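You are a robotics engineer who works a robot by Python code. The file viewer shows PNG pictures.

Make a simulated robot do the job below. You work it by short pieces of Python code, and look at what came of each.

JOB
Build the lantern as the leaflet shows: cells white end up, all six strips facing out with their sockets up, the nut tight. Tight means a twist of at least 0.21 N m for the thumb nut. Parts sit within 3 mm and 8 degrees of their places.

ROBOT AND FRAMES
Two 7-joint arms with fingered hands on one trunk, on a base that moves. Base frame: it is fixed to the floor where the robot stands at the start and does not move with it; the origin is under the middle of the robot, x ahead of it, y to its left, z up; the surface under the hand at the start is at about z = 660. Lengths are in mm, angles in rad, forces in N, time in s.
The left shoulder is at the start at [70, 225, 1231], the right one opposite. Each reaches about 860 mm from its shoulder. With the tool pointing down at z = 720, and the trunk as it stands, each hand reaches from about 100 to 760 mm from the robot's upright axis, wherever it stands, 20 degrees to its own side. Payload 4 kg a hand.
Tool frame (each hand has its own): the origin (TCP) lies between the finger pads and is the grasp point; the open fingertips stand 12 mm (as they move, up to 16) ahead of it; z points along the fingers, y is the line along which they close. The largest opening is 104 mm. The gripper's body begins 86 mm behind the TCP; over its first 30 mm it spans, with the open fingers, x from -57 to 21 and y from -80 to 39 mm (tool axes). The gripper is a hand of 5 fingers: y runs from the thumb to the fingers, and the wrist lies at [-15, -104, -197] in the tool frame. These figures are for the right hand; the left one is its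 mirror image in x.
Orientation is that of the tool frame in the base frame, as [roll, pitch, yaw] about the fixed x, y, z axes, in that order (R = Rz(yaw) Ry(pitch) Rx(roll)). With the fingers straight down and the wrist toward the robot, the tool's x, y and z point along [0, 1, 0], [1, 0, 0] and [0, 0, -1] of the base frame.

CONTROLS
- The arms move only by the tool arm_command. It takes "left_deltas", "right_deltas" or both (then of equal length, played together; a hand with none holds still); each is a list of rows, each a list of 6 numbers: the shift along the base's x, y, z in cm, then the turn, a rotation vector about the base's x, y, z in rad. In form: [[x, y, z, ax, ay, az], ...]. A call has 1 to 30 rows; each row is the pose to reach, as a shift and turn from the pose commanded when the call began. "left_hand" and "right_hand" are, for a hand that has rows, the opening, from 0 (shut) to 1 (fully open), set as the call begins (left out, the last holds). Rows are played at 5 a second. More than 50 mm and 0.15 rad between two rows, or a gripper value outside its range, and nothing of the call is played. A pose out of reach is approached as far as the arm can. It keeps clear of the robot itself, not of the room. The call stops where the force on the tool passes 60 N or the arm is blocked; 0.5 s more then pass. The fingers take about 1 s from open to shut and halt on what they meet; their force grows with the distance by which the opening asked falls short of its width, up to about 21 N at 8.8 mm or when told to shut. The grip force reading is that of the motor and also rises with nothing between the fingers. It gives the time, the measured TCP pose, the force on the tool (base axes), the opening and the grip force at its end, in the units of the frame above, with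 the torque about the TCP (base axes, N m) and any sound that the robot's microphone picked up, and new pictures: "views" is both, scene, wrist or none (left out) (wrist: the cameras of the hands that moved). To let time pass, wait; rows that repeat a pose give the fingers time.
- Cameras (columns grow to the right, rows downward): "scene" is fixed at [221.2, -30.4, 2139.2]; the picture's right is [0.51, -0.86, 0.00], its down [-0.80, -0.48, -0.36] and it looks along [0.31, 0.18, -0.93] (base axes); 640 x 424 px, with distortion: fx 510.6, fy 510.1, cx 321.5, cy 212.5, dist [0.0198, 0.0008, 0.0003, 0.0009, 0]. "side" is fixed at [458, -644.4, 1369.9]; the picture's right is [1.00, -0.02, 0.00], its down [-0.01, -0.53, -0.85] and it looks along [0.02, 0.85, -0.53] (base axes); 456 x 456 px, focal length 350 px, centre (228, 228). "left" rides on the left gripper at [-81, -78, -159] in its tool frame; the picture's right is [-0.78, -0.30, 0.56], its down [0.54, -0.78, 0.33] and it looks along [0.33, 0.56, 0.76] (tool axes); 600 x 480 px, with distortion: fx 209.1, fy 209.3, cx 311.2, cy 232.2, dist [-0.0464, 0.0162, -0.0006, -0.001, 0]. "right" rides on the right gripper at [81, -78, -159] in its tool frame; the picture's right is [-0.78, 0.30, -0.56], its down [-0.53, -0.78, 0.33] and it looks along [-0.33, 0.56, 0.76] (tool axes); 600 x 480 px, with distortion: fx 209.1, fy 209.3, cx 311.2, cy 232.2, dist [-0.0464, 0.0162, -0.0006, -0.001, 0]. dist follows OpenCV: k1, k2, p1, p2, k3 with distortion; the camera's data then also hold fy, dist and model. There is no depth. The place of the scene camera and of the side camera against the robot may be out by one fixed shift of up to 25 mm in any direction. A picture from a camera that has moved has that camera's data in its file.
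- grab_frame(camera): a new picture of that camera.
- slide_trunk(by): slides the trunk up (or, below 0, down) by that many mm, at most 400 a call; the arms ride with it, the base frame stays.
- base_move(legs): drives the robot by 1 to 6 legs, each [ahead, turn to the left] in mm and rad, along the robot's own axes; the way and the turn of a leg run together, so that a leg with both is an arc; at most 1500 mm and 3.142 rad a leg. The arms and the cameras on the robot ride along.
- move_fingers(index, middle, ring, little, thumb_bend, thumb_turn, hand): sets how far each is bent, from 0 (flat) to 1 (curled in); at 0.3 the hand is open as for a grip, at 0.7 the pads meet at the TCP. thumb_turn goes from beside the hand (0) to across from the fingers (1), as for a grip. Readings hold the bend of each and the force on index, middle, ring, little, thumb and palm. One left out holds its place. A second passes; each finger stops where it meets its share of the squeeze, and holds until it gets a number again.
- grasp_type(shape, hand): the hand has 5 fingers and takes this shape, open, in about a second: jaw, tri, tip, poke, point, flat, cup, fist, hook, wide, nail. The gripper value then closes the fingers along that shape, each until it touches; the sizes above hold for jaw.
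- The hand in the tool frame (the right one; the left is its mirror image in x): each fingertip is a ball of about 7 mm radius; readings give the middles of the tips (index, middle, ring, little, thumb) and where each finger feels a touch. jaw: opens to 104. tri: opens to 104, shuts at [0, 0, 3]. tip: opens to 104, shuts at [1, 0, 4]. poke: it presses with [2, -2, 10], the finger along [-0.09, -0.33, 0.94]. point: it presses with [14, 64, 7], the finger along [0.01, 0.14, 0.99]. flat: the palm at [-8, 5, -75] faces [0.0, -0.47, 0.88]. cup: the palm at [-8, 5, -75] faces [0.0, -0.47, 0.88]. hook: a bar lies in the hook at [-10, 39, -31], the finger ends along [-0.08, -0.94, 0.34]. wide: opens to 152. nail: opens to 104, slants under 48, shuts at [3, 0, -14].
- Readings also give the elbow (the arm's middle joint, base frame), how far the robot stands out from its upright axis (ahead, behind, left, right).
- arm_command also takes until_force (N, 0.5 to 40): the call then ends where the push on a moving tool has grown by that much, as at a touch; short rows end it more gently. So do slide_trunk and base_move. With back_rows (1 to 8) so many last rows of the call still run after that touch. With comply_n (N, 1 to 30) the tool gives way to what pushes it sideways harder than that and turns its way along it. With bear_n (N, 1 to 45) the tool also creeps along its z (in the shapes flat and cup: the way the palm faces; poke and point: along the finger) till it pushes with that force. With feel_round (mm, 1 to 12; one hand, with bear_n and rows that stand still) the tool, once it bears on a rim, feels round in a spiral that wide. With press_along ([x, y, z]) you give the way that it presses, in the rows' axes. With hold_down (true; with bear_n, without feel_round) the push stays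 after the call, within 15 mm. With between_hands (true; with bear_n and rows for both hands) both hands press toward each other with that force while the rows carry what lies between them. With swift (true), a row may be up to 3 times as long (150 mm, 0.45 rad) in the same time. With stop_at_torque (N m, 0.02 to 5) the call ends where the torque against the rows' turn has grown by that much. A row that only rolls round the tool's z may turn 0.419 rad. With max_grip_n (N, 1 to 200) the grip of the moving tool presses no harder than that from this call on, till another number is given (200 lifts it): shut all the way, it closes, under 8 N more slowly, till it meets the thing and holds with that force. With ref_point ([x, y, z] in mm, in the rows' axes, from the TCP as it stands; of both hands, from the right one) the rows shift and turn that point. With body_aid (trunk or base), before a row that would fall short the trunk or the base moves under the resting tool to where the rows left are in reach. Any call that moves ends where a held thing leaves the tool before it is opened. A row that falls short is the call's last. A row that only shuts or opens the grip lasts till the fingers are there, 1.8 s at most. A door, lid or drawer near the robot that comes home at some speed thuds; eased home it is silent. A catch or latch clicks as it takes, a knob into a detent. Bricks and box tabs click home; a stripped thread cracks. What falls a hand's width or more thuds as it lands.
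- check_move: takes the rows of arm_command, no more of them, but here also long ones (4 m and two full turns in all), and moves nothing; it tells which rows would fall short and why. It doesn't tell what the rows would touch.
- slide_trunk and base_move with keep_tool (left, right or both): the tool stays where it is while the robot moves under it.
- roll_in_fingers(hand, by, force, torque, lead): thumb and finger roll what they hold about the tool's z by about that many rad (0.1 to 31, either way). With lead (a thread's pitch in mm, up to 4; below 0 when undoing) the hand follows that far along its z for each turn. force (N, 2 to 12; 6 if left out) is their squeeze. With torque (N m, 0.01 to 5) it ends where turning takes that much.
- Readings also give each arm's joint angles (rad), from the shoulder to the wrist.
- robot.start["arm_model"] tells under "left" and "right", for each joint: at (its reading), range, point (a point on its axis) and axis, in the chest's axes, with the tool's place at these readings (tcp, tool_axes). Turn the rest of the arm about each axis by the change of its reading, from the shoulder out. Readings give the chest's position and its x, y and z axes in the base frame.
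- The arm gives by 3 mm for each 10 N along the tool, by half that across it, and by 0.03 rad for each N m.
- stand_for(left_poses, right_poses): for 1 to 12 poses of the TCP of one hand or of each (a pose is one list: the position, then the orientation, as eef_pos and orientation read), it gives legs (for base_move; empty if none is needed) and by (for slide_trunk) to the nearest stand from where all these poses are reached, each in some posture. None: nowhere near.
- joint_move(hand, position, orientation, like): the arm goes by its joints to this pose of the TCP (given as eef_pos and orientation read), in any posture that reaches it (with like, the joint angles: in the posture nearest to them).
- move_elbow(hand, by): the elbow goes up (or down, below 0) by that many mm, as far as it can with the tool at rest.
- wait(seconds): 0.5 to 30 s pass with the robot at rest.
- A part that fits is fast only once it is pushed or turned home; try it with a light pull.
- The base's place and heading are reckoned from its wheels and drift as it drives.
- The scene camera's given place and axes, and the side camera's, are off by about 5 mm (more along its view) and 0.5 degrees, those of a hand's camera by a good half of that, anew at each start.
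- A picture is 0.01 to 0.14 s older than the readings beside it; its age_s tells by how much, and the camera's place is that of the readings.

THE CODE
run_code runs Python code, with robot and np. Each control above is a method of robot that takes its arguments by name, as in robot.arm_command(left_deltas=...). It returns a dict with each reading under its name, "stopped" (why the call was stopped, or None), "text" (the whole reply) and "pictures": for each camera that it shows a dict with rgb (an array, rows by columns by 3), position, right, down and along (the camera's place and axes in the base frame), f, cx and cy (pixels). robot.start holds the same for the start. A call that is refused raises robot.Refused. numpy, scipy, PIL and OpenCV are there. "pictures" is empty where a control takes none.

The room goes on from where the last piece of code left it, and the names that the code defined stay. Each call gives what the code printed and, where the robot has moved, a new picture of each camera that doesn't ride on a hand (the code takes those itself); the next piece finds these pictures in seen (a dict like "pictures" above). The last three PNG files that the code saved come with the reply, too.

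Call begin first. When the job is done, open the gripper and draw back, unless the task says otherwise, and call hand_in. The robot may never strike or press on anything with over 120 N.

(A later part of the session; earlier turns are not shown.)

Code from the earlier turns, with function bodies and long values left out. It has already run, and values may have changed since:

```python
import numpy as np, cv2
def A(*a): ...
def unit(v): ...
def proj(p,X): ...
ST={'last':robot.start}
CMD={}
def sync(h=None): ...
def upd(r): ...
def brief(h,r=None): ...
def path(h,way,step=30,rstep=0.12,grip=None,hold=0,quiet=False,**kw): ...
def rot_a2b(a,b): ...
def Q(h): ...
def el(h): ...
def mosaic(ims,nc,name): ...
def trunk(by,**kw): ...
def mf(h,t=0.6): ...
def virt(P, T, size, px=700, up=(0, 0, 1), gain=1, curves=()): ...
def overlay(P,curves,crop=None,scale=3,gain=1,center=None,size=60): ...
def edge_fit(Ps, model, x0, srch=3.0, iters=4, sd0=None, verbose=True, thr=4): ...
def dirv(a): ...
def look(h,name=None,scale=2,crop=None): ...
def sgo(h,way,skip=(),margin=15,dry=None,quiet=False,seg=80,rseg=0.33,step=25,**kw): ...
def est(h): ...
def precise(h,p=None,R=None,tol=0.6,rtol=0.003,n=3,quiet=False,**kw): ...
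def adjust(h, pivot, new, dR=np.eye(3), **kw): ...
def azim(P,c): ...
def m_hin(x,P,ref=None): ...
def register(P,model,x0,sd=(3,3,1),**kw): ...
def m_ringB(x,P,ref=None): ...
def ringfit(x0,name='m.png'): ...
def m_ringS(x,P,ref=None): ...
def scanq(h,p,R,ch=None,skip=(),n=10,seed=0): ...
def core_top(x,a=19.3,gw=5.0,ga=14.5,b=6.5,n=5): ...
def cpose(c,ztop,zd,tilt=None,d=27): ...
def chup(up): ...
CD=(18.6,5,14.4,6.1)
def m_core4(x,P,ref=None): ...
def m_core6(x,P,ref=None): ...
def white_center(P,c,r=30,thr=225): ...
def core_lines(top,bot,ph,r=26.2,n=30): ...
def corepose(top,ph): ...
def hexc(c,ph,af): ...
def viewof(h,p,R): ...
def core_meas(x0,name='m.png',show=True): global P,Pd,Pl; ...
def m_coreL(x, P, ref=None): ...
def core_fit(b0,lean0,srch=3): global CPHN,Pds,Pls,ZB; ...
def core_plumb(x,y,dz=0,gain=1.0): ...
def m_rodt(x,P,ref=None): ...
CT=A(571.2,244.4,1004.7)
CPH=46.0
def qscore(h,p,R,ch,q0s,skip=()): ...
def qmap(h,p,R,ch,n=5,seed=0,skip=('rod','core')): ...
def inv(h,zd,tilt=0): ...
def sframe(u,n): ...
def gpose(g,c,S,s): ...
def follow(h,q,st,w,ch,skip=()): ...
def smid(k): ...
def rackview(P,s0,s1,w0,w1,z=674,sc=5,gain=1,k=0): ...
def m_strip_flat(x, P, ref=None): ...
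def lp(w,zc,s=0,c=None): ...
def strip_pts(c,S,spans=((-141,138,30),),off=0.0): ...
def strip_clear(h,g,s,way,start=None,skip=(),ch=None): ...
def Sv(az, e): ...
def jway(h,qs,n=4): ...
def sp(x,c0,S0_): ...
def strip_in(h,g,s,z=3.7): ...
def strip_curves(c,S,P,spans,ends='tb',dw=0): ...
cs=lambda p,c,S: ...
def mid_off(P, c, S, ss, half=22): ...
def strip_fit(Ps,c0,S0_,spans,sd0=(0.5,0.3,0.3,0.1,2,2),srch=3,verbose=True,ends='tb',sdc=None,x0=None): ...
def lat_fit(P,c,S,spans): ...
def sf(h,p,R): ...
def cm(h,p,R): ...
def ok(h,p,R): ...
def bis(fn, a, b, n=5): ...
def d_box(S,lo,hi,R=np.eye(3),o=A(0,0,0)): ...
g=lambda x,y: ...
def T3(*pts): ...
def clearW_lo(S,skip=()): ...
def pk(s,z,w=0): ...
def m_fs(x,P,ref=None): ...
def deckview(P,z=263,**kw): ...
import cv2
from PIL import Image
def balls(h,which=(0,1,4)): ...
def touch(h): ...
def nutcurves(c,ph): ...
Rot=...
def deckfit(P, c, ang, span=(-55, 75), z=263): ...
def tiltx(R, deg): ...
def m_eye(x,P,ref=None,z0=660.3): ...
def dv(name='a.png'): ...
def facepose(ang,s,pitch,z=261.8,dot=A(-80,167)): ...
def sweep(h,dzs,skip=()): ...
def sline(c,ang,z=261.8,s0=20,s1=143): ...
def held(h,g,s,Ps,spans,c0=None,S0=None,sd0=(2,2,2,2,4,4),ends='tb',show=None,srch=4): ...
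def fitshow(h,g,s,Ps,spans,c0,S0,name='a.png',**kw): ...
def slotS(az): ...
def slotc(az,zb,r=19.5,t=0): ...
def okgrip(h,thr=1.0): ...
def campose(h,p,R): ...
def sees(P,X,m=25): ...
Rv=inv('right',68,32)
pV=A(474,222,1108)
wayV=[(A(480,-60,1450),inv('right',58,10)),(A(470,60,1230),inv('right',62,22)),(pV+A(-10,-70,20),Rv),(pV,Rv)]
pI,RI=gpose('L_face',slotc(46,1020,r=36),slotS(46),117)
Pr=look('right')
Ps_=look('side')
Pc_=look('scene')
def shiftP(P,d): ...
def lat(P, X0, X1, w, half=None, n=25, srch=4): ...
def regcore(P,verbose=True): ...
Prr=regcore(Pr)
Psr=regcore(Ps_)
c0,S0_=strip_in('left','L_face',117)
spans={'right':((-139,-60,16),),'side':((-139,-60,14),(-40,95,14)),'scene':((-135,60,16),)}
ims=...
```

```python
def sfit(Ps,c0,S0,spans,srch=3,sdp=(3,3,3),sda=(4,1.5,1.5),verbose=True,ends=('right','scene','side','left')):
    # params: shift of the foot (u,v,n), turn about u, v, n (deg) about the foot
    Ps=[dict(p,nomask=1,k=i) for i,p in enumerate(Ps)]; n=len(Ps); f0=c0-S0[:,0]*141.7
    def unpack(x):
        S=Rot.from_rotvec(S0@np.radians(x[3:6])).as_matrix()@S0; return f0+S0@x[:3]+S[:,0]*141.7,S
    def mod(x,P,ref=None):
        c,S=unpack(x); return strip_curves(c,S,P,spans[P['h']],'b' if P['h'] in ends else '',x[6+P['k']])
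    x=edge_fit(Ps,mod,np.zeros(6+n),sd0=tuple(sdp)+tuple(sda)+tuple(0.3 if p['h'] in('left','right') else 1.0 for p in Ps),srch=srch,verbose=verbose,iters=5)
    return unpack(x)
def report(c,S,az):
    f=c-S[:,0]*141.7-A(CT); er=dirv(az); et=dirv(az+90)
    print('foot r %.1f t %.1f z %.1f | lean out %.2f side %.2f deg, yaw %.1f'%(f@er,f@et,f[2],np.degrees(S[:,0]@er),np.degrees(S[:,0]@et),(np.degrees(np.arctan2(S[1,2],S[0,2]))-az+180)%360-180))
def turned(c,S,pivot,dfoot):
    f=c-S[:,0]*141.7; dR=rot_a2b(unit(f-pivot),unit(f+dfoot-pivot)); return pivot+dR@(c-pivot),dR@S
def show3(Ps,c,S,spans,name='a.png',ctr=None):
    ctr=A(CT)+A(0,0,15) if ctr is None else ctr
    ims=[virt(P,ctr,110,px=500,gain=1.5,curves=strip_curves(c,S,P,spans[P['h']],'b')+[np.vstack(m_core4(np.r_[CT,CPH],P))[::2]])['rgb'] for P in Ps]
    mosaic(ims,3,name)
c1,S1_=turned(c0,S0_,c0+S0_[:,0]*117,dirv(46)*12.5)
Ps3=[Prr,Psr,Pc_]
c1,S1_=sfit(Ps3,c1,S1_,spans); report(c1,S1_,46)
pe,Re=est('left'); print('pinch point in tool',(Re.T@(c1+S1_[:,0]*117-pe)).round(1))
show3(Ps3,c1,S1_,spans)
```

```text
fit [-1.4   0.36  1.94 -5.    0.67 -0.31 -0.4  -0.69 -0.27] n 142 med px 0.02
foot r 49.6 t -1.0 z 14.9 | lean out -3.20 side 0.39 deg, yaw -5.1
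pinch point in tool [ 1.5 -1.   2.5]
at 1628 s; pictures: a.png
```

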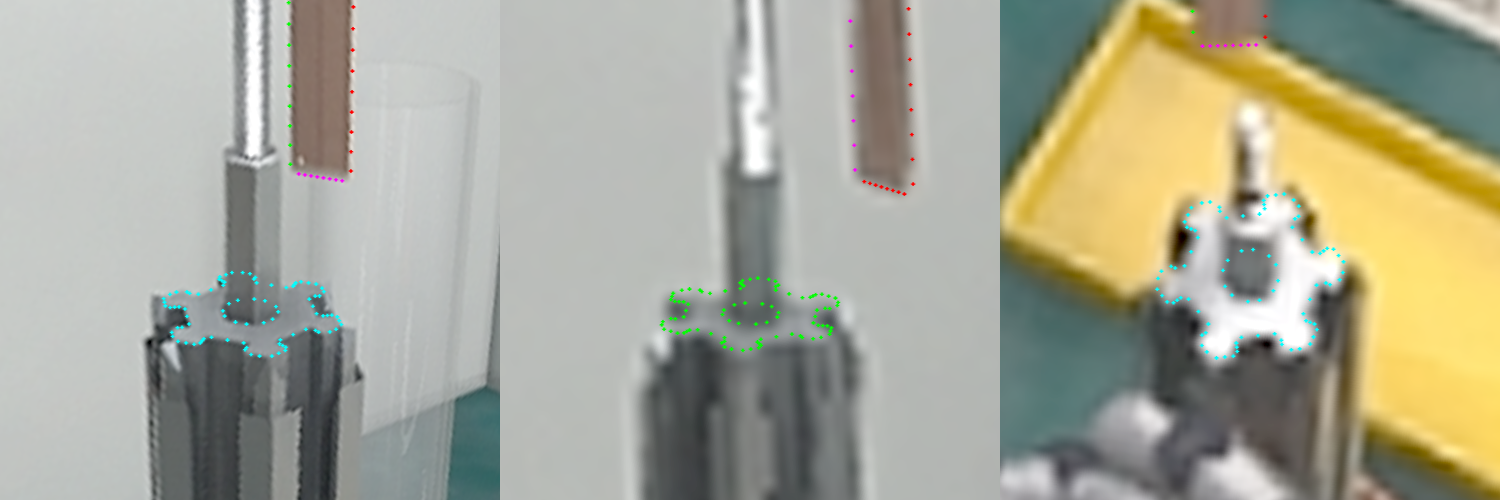

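```python
def align(h,c,S,az,r,t,z,skip=('core','rod','eye'),yaw=0):
    St=slotS(az+yaw); f=c-S[:,0]*141.7; ft=A(CT)+dirv(az)*r+dirv(az+90)*t+A(0,0,z)
    adjust(h,f,ft,St@S.T,skip=skip); return ft+St[:,0]*141.7,St
def measure(c,S,az,other='right',spans_=None,name='a.png',srch=3,cams=None):
    sp_=spans_ or spans
    Ps=[regcore(look(k),verbose=False) for k in (cams or (other,'side','scene'))]
    c,S=sfit(Ps,c,S,sp_,srch=srch); report(c,S,az); show3(Ps,c,S,sp_,name); return c,S,Ps
c1,S1_=align('left',c1,S1_,46,29,0,8)
brief('left'); el('left')
c1,S1_,Ps3=measure(c1,S1_,46)
```

```text
L t=1630 p [588.7, 267.1, 1271.7] F [-0.1, 0.5, -0.1] T [-0.03, -0.02, -0.03] gap 0.1 grip 7.9 ff [3.9, 3.3, 0.0, 0.1, 7.2, 0.0]  
  q [ 0.082  0.244  0.15   2.149  0.328 -0.716  1.58 ] elbow [116.2, 310.3, 1085.4] out [609.0, 270.0, 368.0, 308.0] chest z 1401.6 clear (np.float64(134.05447925077905), 'rod')
fit [ 0.2  -1.26  2.53 -3.3   0.56  0.11 -0.56 -0.31 -0.19] n 141 med px 0.04
foot r 31.5 t 1.3 z 8.2 | lean out -0.57 side -0.09 deg, yaw -3.3
at 1630 s; pictures: scene, side, a.png
```

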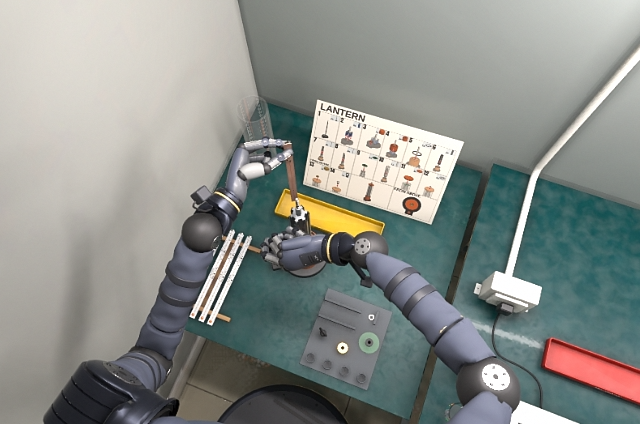

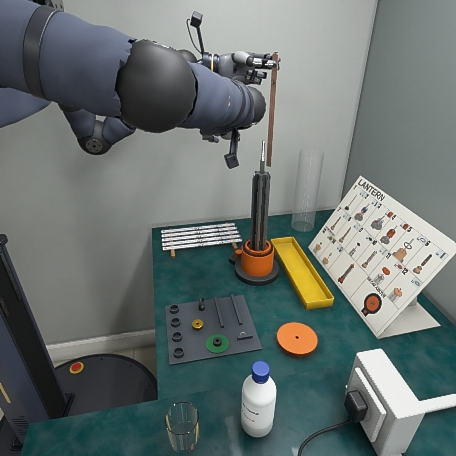

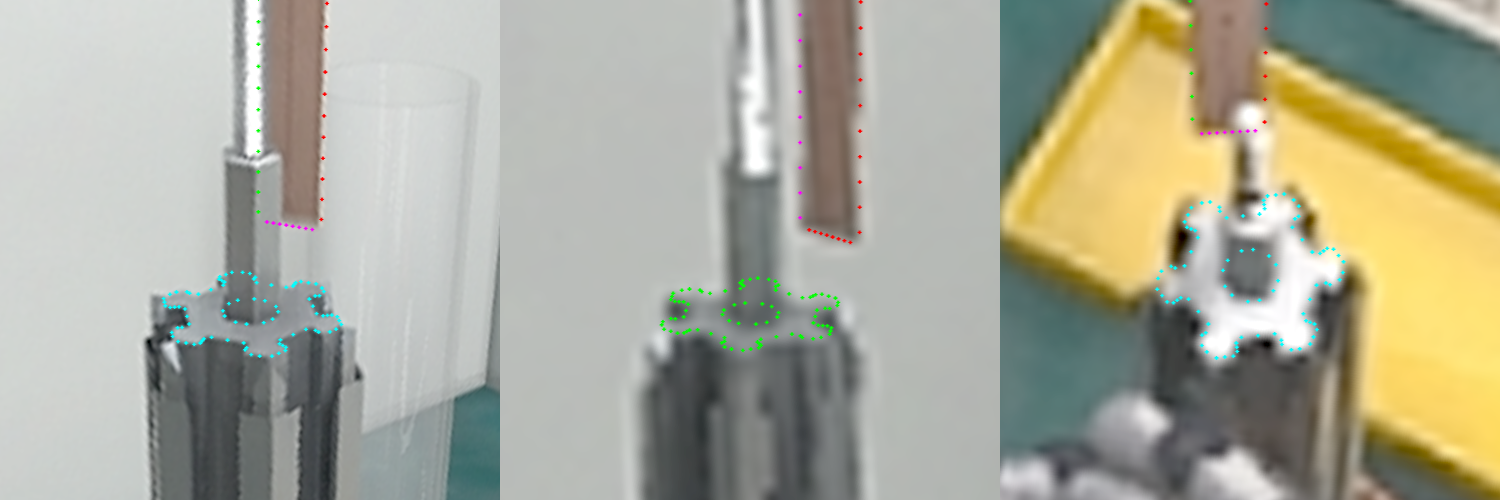

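```python
c1,S1_=align('left',c1,S1_,46,28,0,4)
c1,S1_=align('left',c1,S1_,46,28,0,-6.5)
spans={'right':((-128,-60,14),),'side':((-128,-60,14),(-40,95,14)),'scene':((-90,60,16),)}
def measure(c,S,az,other='right',spans_=None,name='a.png',srch=3,cams=None,**kw):
    sp_=spans_ or spans
    Ps=[regcore(look(k),verbose=False) for k in (cams or (other,'side','scene'))]
    c,S=sfit(Ps,c,S,sp_,srch=srch,**kw); report(c,S,az); show3(Ps,c,S,sp_,name); return c,S,Ps
c1,S1_,Ps3=measure(c1,S1_,46,ends=('scene',),sdp=(0.3,3,3),sda=(1,1.5,1.5))
print(touch('left')[0])
```

```text
fit [-0.06  0.37 -1.74 -0.27 -0.46  0.   -0.63 -0.38 -0.34] n 124 med px 0.02
foot r 26.3 t -0.4 z -6.6 | lean out 0.46 side -0.00 deg, yaw -0.3
left_finger forces: [4.0, 3.4, 0.0, 0.1, 7.4, 0.0]
at 1632 s; pictures: scene, side, a.png
```

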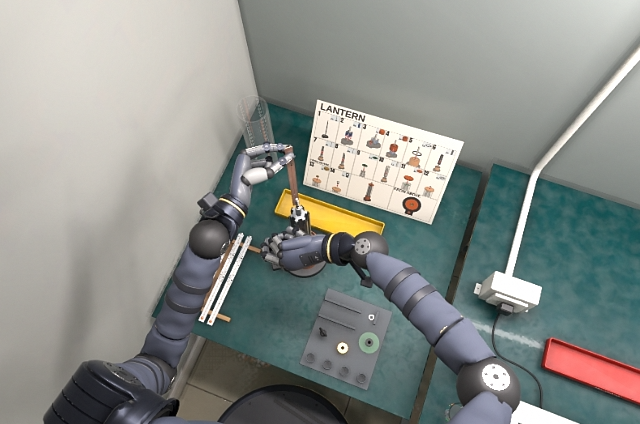

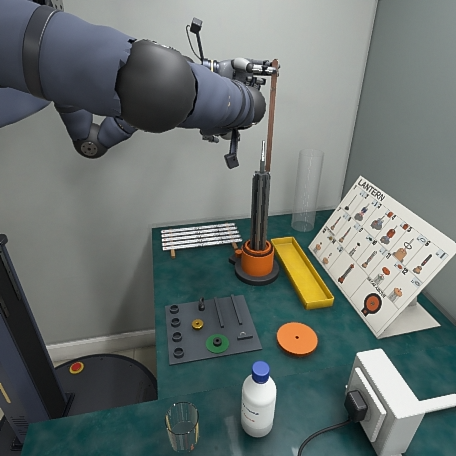

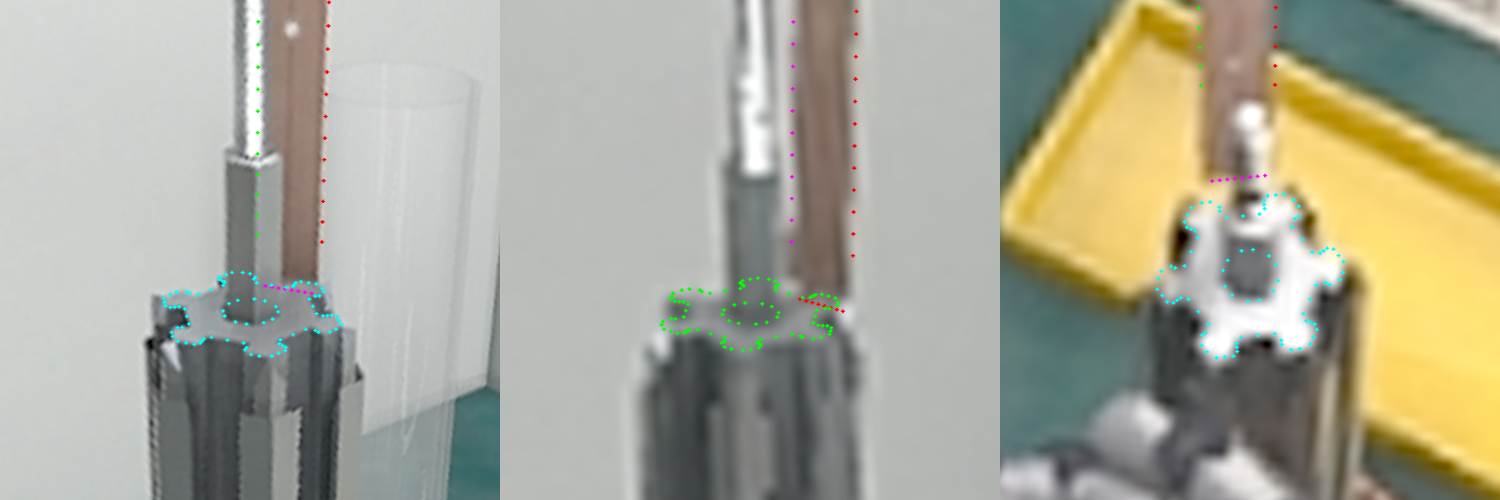

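```python
def seatlean(h,c,S,az,s,z,pre=3.5,t=0,rp=19.5,skip=('core','rod','eye')):
    f=c-S[:,0]*141.7; ft=A(CT)+dirv(az)*(19.5-pre)+dirv(az+90)*t+A(0,0,z); top=A(CT)+dirv(az)*rp+A(0,0,z+141.7+s)
    St=sframe(top-ft,dirv(az)); adjust(h,f,ft,St@S.T,skip=skip); St=slotS(az)
    return A(CT)+dirv(az)*19.5+A(0,0,z+141.7),St
c1,S1_=seatlean('left',c1,S1_,46,115.5,-6.5)
print(touch('left')[0])
c1,S1_,Ps3=measure(c1,S1_,46,ends=(),sdp=(0.1,3,3),sda=(1,1.5,1.5),name='a.png')
```

```text
left_finger forces: [3.9, 3.5, 0.0, 0.0, 7.4, 0.0]
fit [ 0.   -0.25  0.23 -0.09  0.18  0.21 -0.19 -0.24 -0.25] n 108 med px 0.01
foot r 19.7 t 0.2 z -6.5 | lean out -0.18 side -0.21 deg, yaw -0.1
at 1633 s; pictures: scene, side, a.png
```

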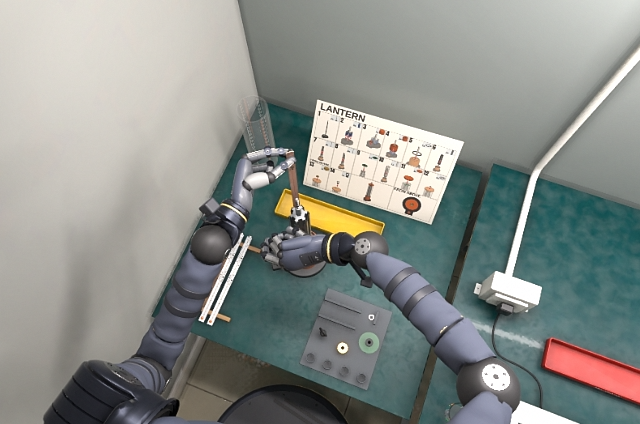

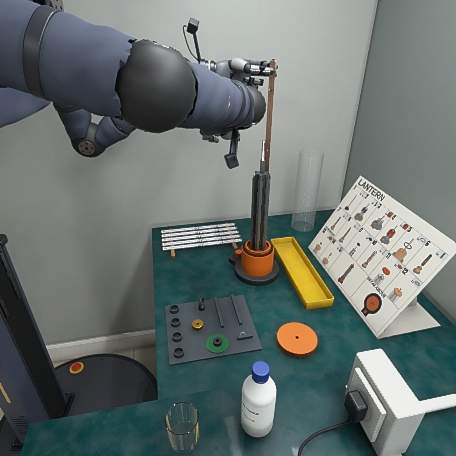

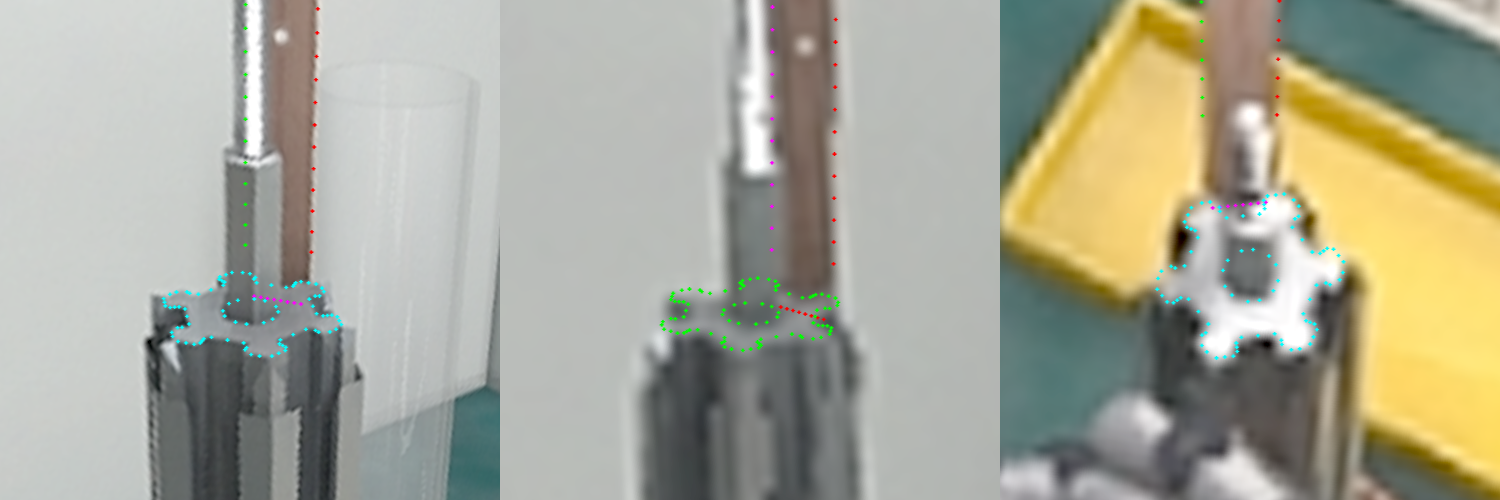

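```python
def down(h,d,step=2.5,uf=1.5):
    pe,Re=CMD[h]; z0=est(h)[0][2]
    r=path(h,[(pe+A(0,0,-d),Re)],step=step,hold=3,until_force=uf,quiet=True)
    dz=est(h)[0][2]-z0
    print('down %.1f'%dz,'F',mf(h),touch(h)[0],r['stopped']); return dz,r
dz,r=down('left',16,step=1.5); c1=c1+A(0,0,dz)
if not r['stopped']:
    dz,r=down('left',24); c1=c1+A(0,0,dz)
spans={'right':((-90,-30,14),),'side':((-90,-30,14),(-20,95,14)),'scene':((-50,60,16),)}
c1,S1_,Ps3=measure(c1,S1_,46,ends=(),sdp=(0.1,3,3),sda=(1,1.5,1.5))
```

```text
down -14.4 F [-0.27  0.49  0.05] left_finger forces: [3.5, 3.8, 0.0, 0.1, 7.1, 0.0] None
down -25.8 F [-0.28 -0.34 -0.27] left_finger forces: [3.4, 3.9, 0.0, 0.0, 7.0, 0.0] None
fit [ 0.   -0.03  0.4  -0.02  0.18  0.14 -0.02 -0.26 -0.19] n 109 med px 0.03
foot r 20.1 t 0.3 z -46.7 | lean out -0.37 side -0.36 deg, yaw -0.1
at 1640 s; pictures: scene, side, a.png
```

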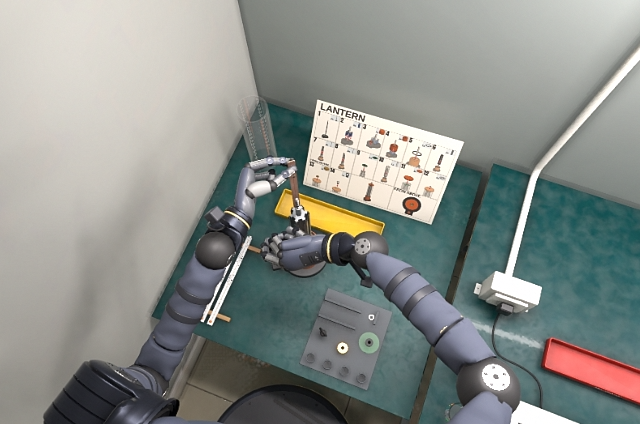

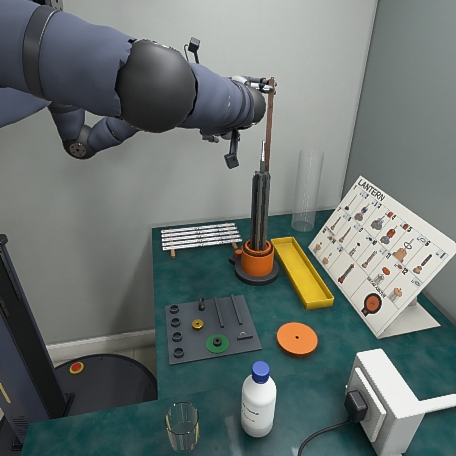

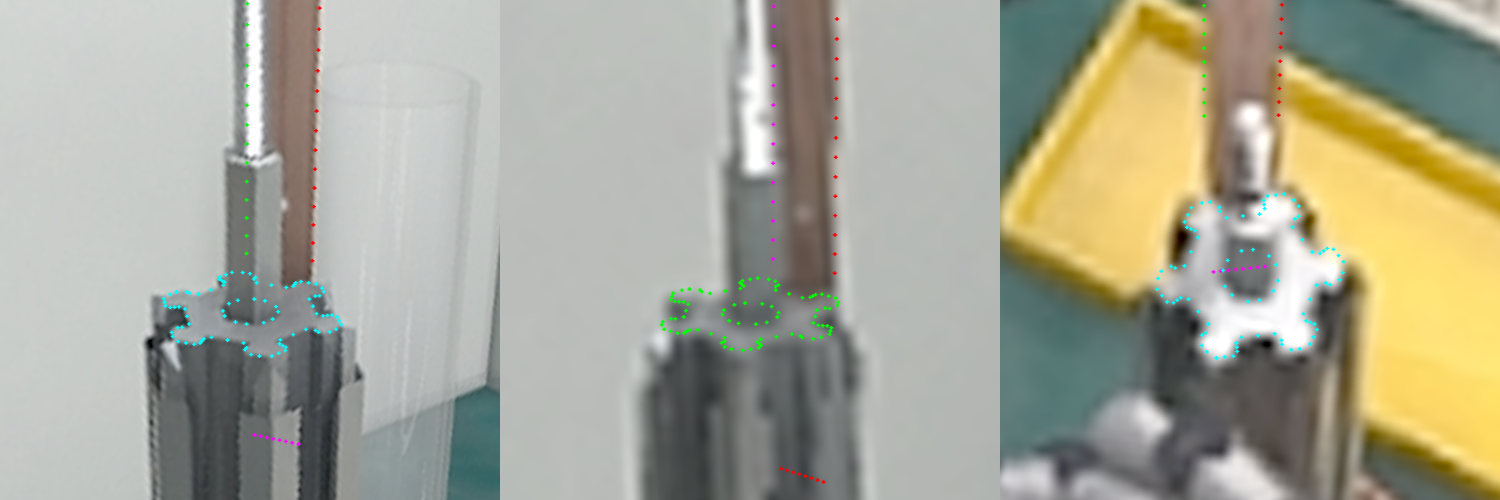

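```python
sgo('right',[(pV+A(-10,-130,10),Rv)],step=25)
pe,Re=CMD['left']; print(pe.round(1))
sgo('left',[(A(pe[0],pe[1],1104),Re)],skip=('core','rod'),dry=(Q('left'),CMD['left'],None))
for k in range(3):
    dz,r=down('left',min(38,CMD['left'][0][2]-1106),step=3,uf=2); c1=c1+A(0,0,dz)
    if r['stopped']: break
print(est('left')[0].round(1), np.round(balls('left'),1)); el('left')
Pr=look('right'); Ps_=look('side'); Pl=look('left')
mosaic([virt(P,A(CT)+A(5,5,80),150,px=600,gain=1.4,curves=balls('left'))['rgb'] for P in (Pr,Ps_,Pl)],3,'a.png')
```

```text
R t=1642 p [462.6, 90.9, 1117.1] F [0.4, 0.2, -0.1] T [0.01, 0.01, -0.02] gap 36.9 grip 0.0 ff [0.0, 0.0, 0.0, 0.1, 0.0, 0.0]  
  q [ 1.293  0.48  -1.705  1.576 -0.618  0.74   0.45 ] elbow [362.4, -360.7, 1318.0] out [602.0, 270.0, 348.0, 429.0] chest z 1403.1 clear (np.float64(166.78530856420252), 'rod')
[ 583.2  260.3 1217.5]
dry [ 583.  260. 1104.] (132.1, 'arm') 0 elbow moves [] [-0.12  0.17  0.06  1.81  0.1  -0.18  1.69] elbow [  51.  280. 1078.] arm/body 160 87
down -37.1 F [0.21 0.22 0.23] left_finger forces: [3.1, 4.7, 0.0, 0.1, 7.7, 0.0] None
down -37.6 F [0.16 0.03 0.3 ] left_finger forces: [3.2, 4.6, 0.0, 0.1, 7.5, 0.0] None
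down -35.9 F [ 0.15 -0.12 -0.19] left_finger forces: [3.6, 2.9, 0.0, 0.0, 6.4, 0.0] None
[ 583.4  259.  1107.4] [[ 589.9  261.2 1115.4]
 [ 588.5  261.5 1097.1]
 [ 582.8  254.1 1107.3]]
  q [-0.117  0.171  0.049  1.822  0.054 -0.19   1.74 ] elbow [52.1, 283.1, 1078.5] out [602.0, 270.0, 344.0, 429.0] chest z 1403.3 clear (np.float64(8.958673232231856), 'rod')
at 1654 s; pictures: scene, side, a.png
```

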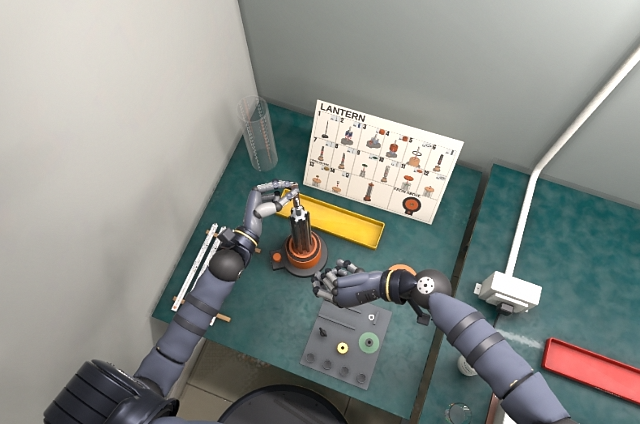

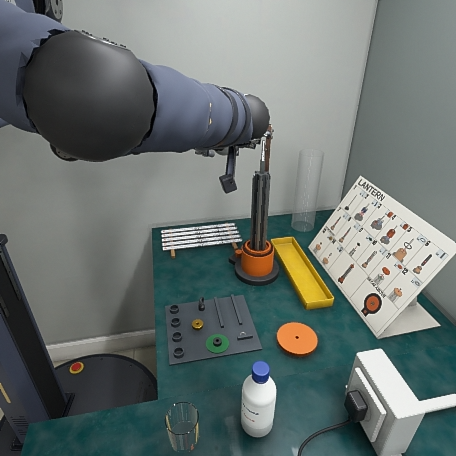

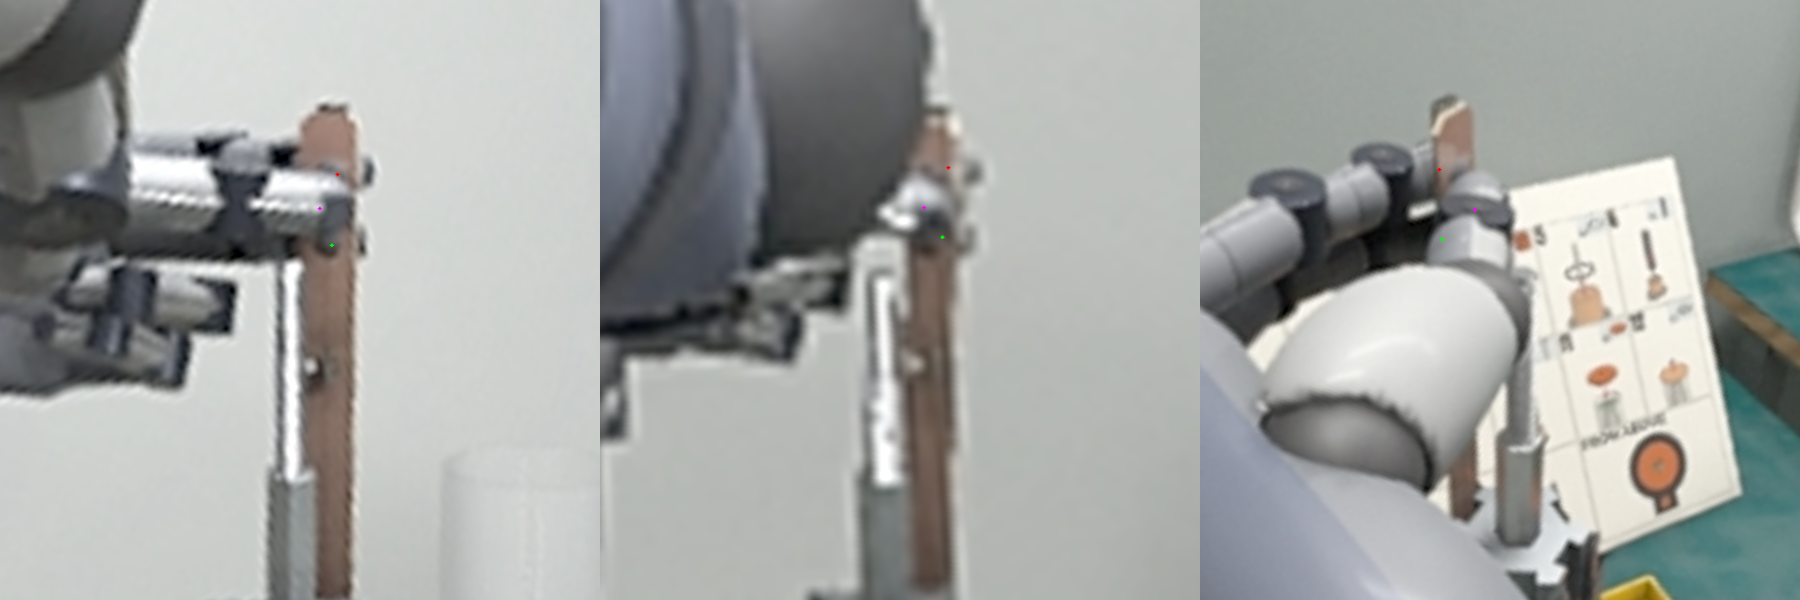

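```python
print(touch('left'))
pe,Re=CMD['left']; path('left',[(pe+dirv(46)*1.0,Re)],hold=2,quiet=True); print(mf('left'),touch('left')[0])
dz,r=down('left',20,step=1.2,uf=1.5); c1=c1+A(0,0,dz)
print(touch('left'))
Pr=look('right'); Ps_=look('side'); Pl=look('left'); Pc_=look('scene')
mosaic([virt(P,A(CT)+A(5,5,80),110,px=600,gain=1.4,curves=balls('left'))['rgb'] for P in (Pr,Pc_,Pl)],3,'a.png')
```

```text
['left_finger forces: [3.6, 2.9, 0.0, 0.0, 6.4, 0.0]', 'left_fingertips: [[-8.4, 4.9, 3.9], [9.9, 5.6, 2.8], [24.9, -4.0, -64.8], [37.4, -5.7, -69.9], [0.4, -4.4, 2.3]]', 'left_touch: [[-8.3, 1.2, 4.2], [9.1, 2.7, 3.3], -, -, [-0.1, -0.6, 2.1]]']
[ 0.3  -0.11 -0.22] left_finger forces: [3.7, 2.8, 0.1, 0.1, 6.4, 0.1]
down -21.1 F [ 0.14  0.2  -0.33] left_finger forces: [3.4, 3.1, 0.0, 0.0, 6.6, 0.0] None
['left_finger forces: [3.4, 3.1, 0.0, 0.0, 6.6, 0.0]', 'left_fingertips: [[-9.7, 4.0, 3.8], [8.7, 6.3, 3.2], [24.9, -4.0, -64.8], [37.4, -5.7, -69.9], [0.6, -5.5, 2.8]]', 'left_touch: [[-9.4, 0.2, 3.0], [9.1, 2.4, 3.7], -, -, [-0.2, -0.7, 2.6]]']
at 1660 s; pictures: scene, side, a.png
```

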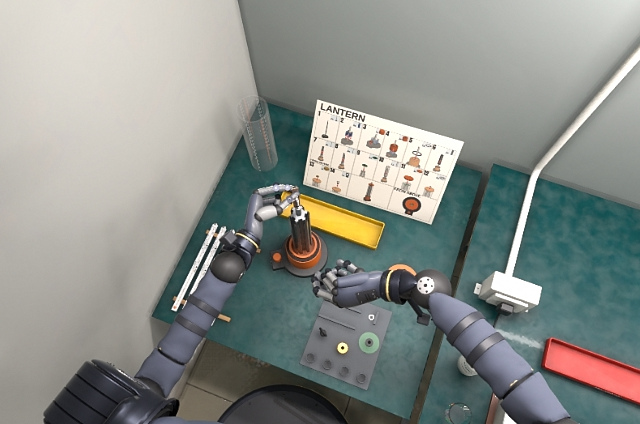

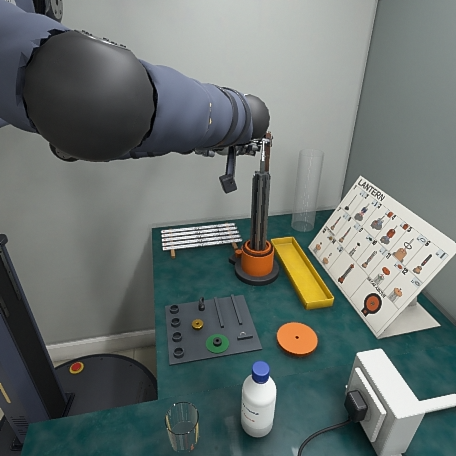

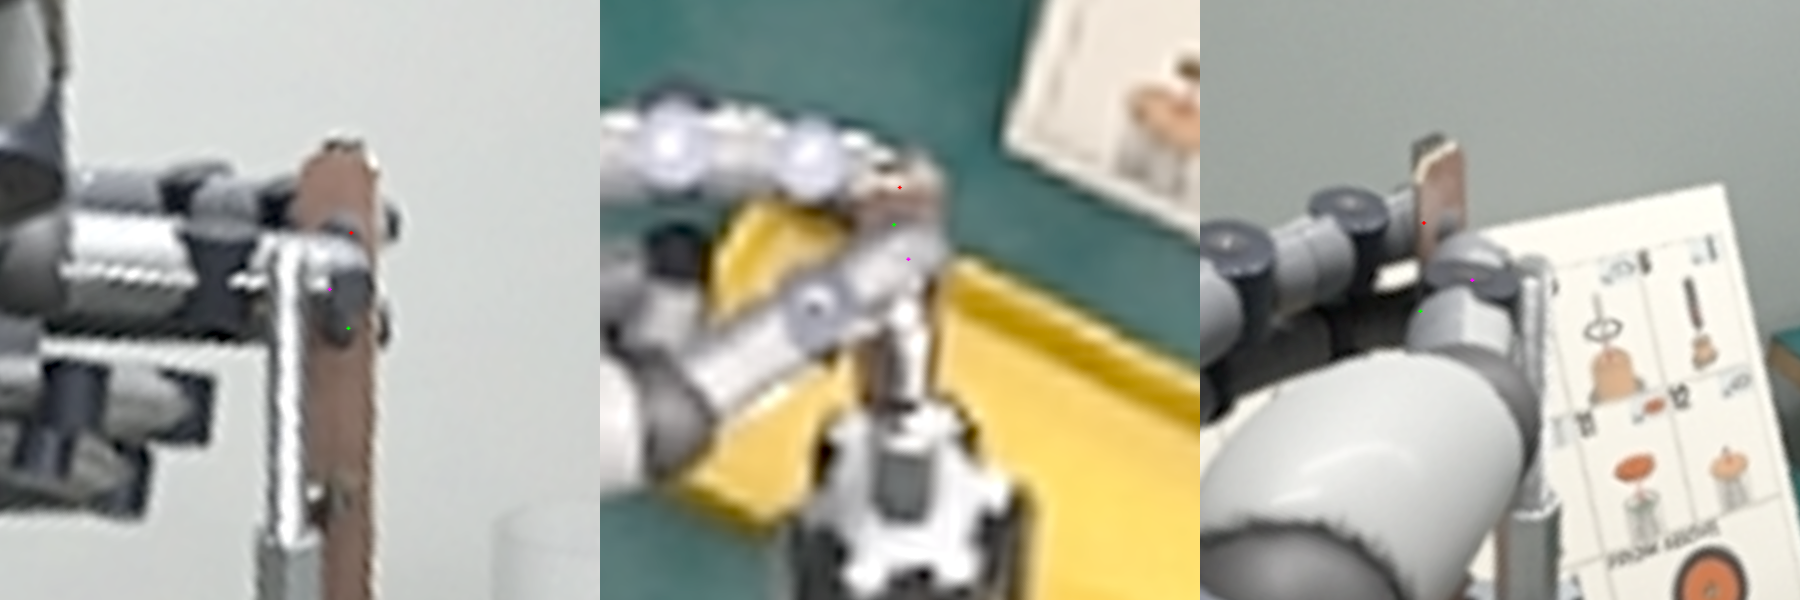

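```python
z0=est('left')[0][2]
r=trunk(-33,until_force=2); sync('left'); sync('right'); c1=c1+A(0,0,est('left')[0][2]-z0)
print(est('left')[0].round(1),mf('left'),touch('left'), 'top z %.0f'%(c1[2]+141))
Pr=look('right'); Pl=look('left'); Pc_=look('scene')
mosaic([virt(P,A(CT)+A(5,5,50),110,px=600,gain=1.4,curves=balls('left'))['rgb'] for P in (Pr,Pc_,Pl)],3,'a.png')
print([l for l in ST['r']['text'].split('\n') if 'left_bend' in l])
```

```text
trunk [0.8, 0.6, 1371.2] None
[ 583.9  259.  1054.7] [ 0.53  0.27 -0.08] ['left_finger forces: [3.4, 3.1, 0.0, 0.0, 6.6, 0.0]', 'left_fingertips: [[-9.7, 4.0, 3.8], [8.7, 6.3, 3.2], [24.9, -4.0, -64.8], [37.4, -5.7, -69.9], [0.6, -5.5, 2.8]]', 'left_touch: [[-9.4, 0.2, 3.0], [9.1, 2.4, 3.7], -, -, [-0.2, -0.7, 2.6]]'] top z 1077
['left_bend: [0.7, 0.71, 1.0, 1.0, 0.7, 1.0]']
at 1663 s; pictures: scene, side, a.png
```

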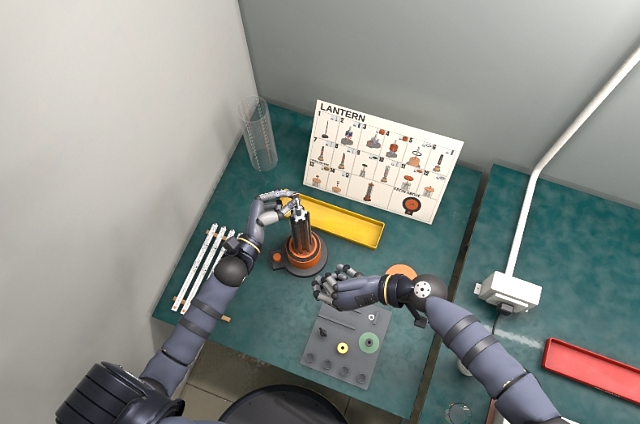

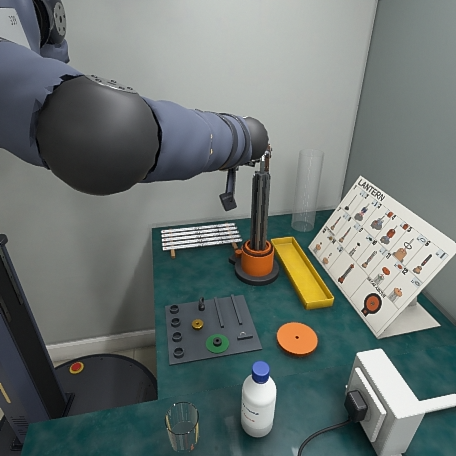

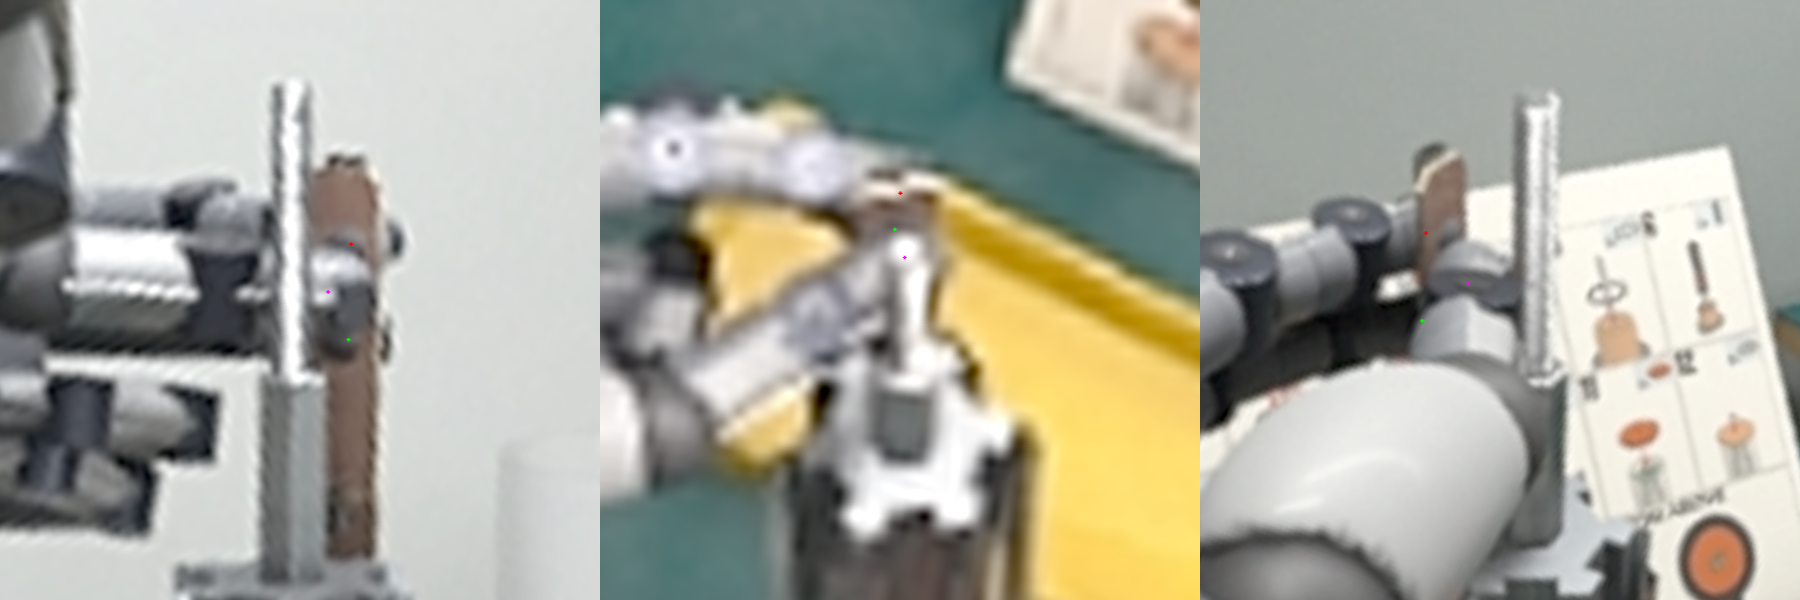

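```python
r=upd(robot.move_fingers(index=0.6,middle=0.6,hand='left'))
def sounds(r): return [l for l in r['text'].split('\n') if 'sound' in l.lower() or 'heard' in l.lower() or 'micro' in l.lower()]
print(touch('left'),mf('left'),sounds(r))
Pr=look('right'); Pl=look('left'); Pc_=look('scene')
mosaic([virt(P,A(CT)+A(5,5,40),110,px=600,gain=1.4,curves=balls('left'))['rgb'] for P in (Pr,Pc_,Pl)],3,'a.png')
```

```text
['left_finger forces: [3.4, 3.1, 0.0, 0.0, 6.6, 0.0]', 'left_fingertips: [[-9.7, 4.0, 3.8], [8.7, 6.3, 3.2], [24.9, -4.0, -64.8], [37.4, -5.7, -69.9], [0.6, -5.5, 2.8]]', 'left_touch: [[-9.4, 0.2, 3.0], [9.1, 2.4, 3.7], -, -, [-0.2, -0.7, 2.6]]'] [-0.64 -0.23  0.16] []
at 1665 s; pictures: scene, side, a.png
```

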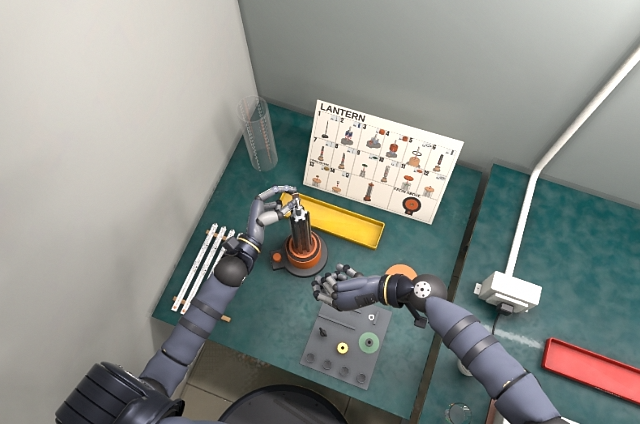

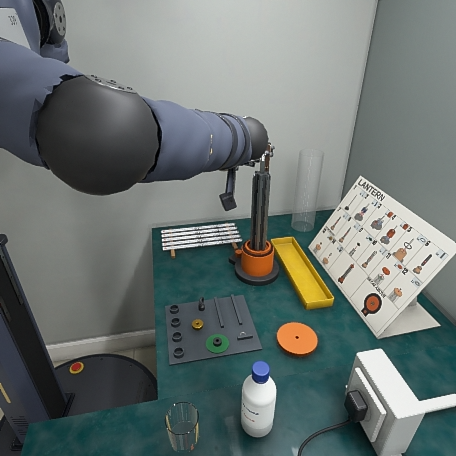

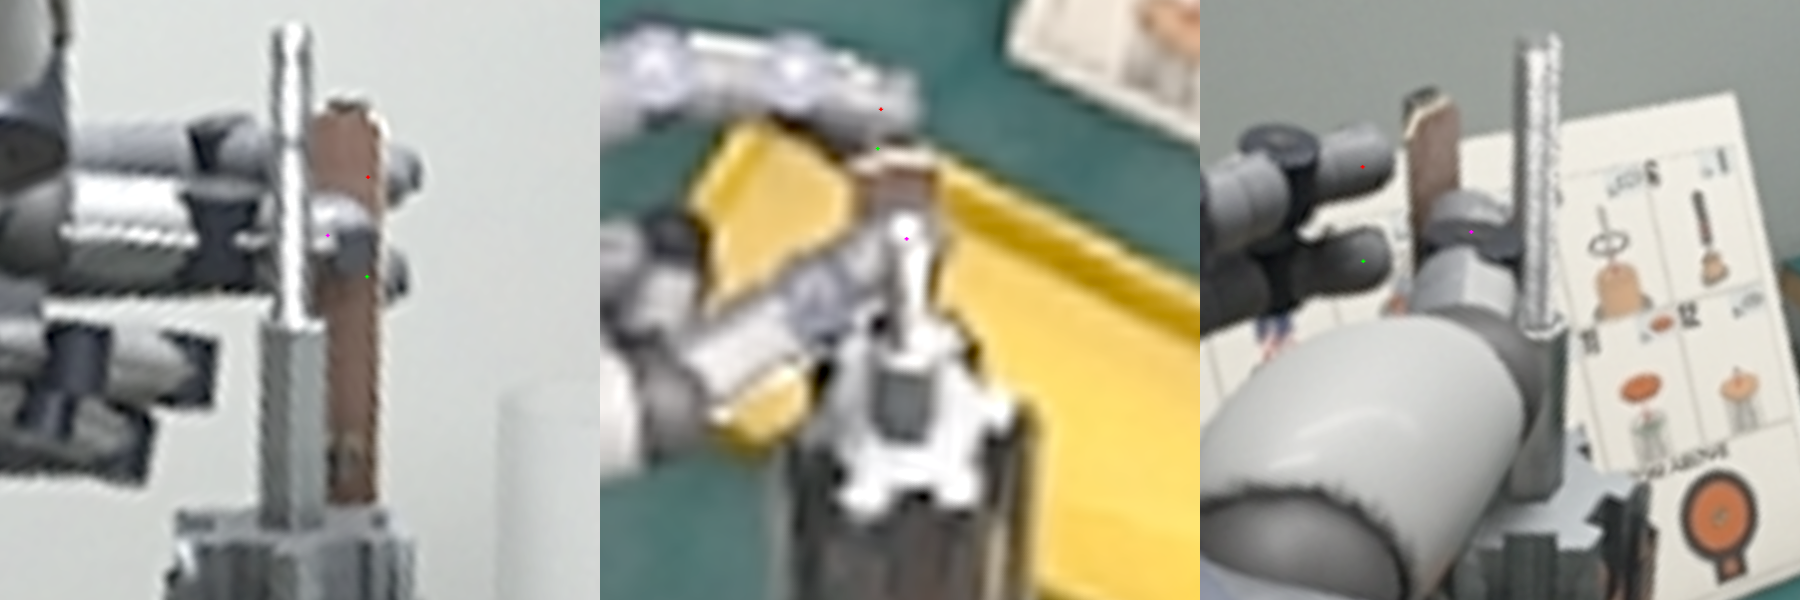

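```python
def touch(h):
    L=ST['last']; return [L.get(h+'_finger forces'),L.get(h+'_fingertips'),L.get(h+'_touch')]
print([k for k in ST['last'].keys()][:14]); print(touch('left'), ST['last'].get('left_bend'))
r=upd(robot.move_fingers(thumb_bend=0.68,hand='left'))
print(touch('left'),ST['last'].get('left_bend'),sounds(r),mf('left'))
Pr=look('right'); Pl=look('left'); Pc_=look('scene')
mosaic([virt(P,A(CT)+A(5,5,40),110,px=600,gain=1.4,curves=balls('left'))['rgb'] for P in (Pr,Pc_,Pl)],3,'a.png')
```

```text
['stopped', 'text', 'clock', 'left_eef_pos', 'left_orientation', 'left_ft_force', 'left_wrist_torque', 'left_finger_gap', 'left_finger_force', 'left_shape', 'left_bend', 'left_finger forces', 'left_fingertips', 'left_joint angles']
[[0.0, 0.0, 0.0, 0.1, 2.7, 0.1], [[-11.8, 16.1, 3.8], [7.8, 18.5, 3.6], [24.9, -4.0, -64.8], [35.5, -4.9, -70.6], [-1.3, -5.5, 2.7]], [None, None, None, None, [-1.2, -6.9, 0.0]]] [0.62, 0.62, 1.0, 1.0, 0.72, 1.0]
[[0.1, 0.0, 0.0, 0.0, 3.8, 0.1], [[-11.4, 16.9, 3.9], [7.8, 18.5, 3.6], [24.9, -4.0, -64.8], [35.5, -4.9, -70.6], [-0.8, -9.2, 2.2]], [None, None, None, None, [-1.4, -17.6, -0.1]]] [0.61, 0.62, 1.0, 1.0, 0.7, 1.0] [] [0.32 3.43 0.27]
at 1667 s; pictures: scene, side, a.png
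```

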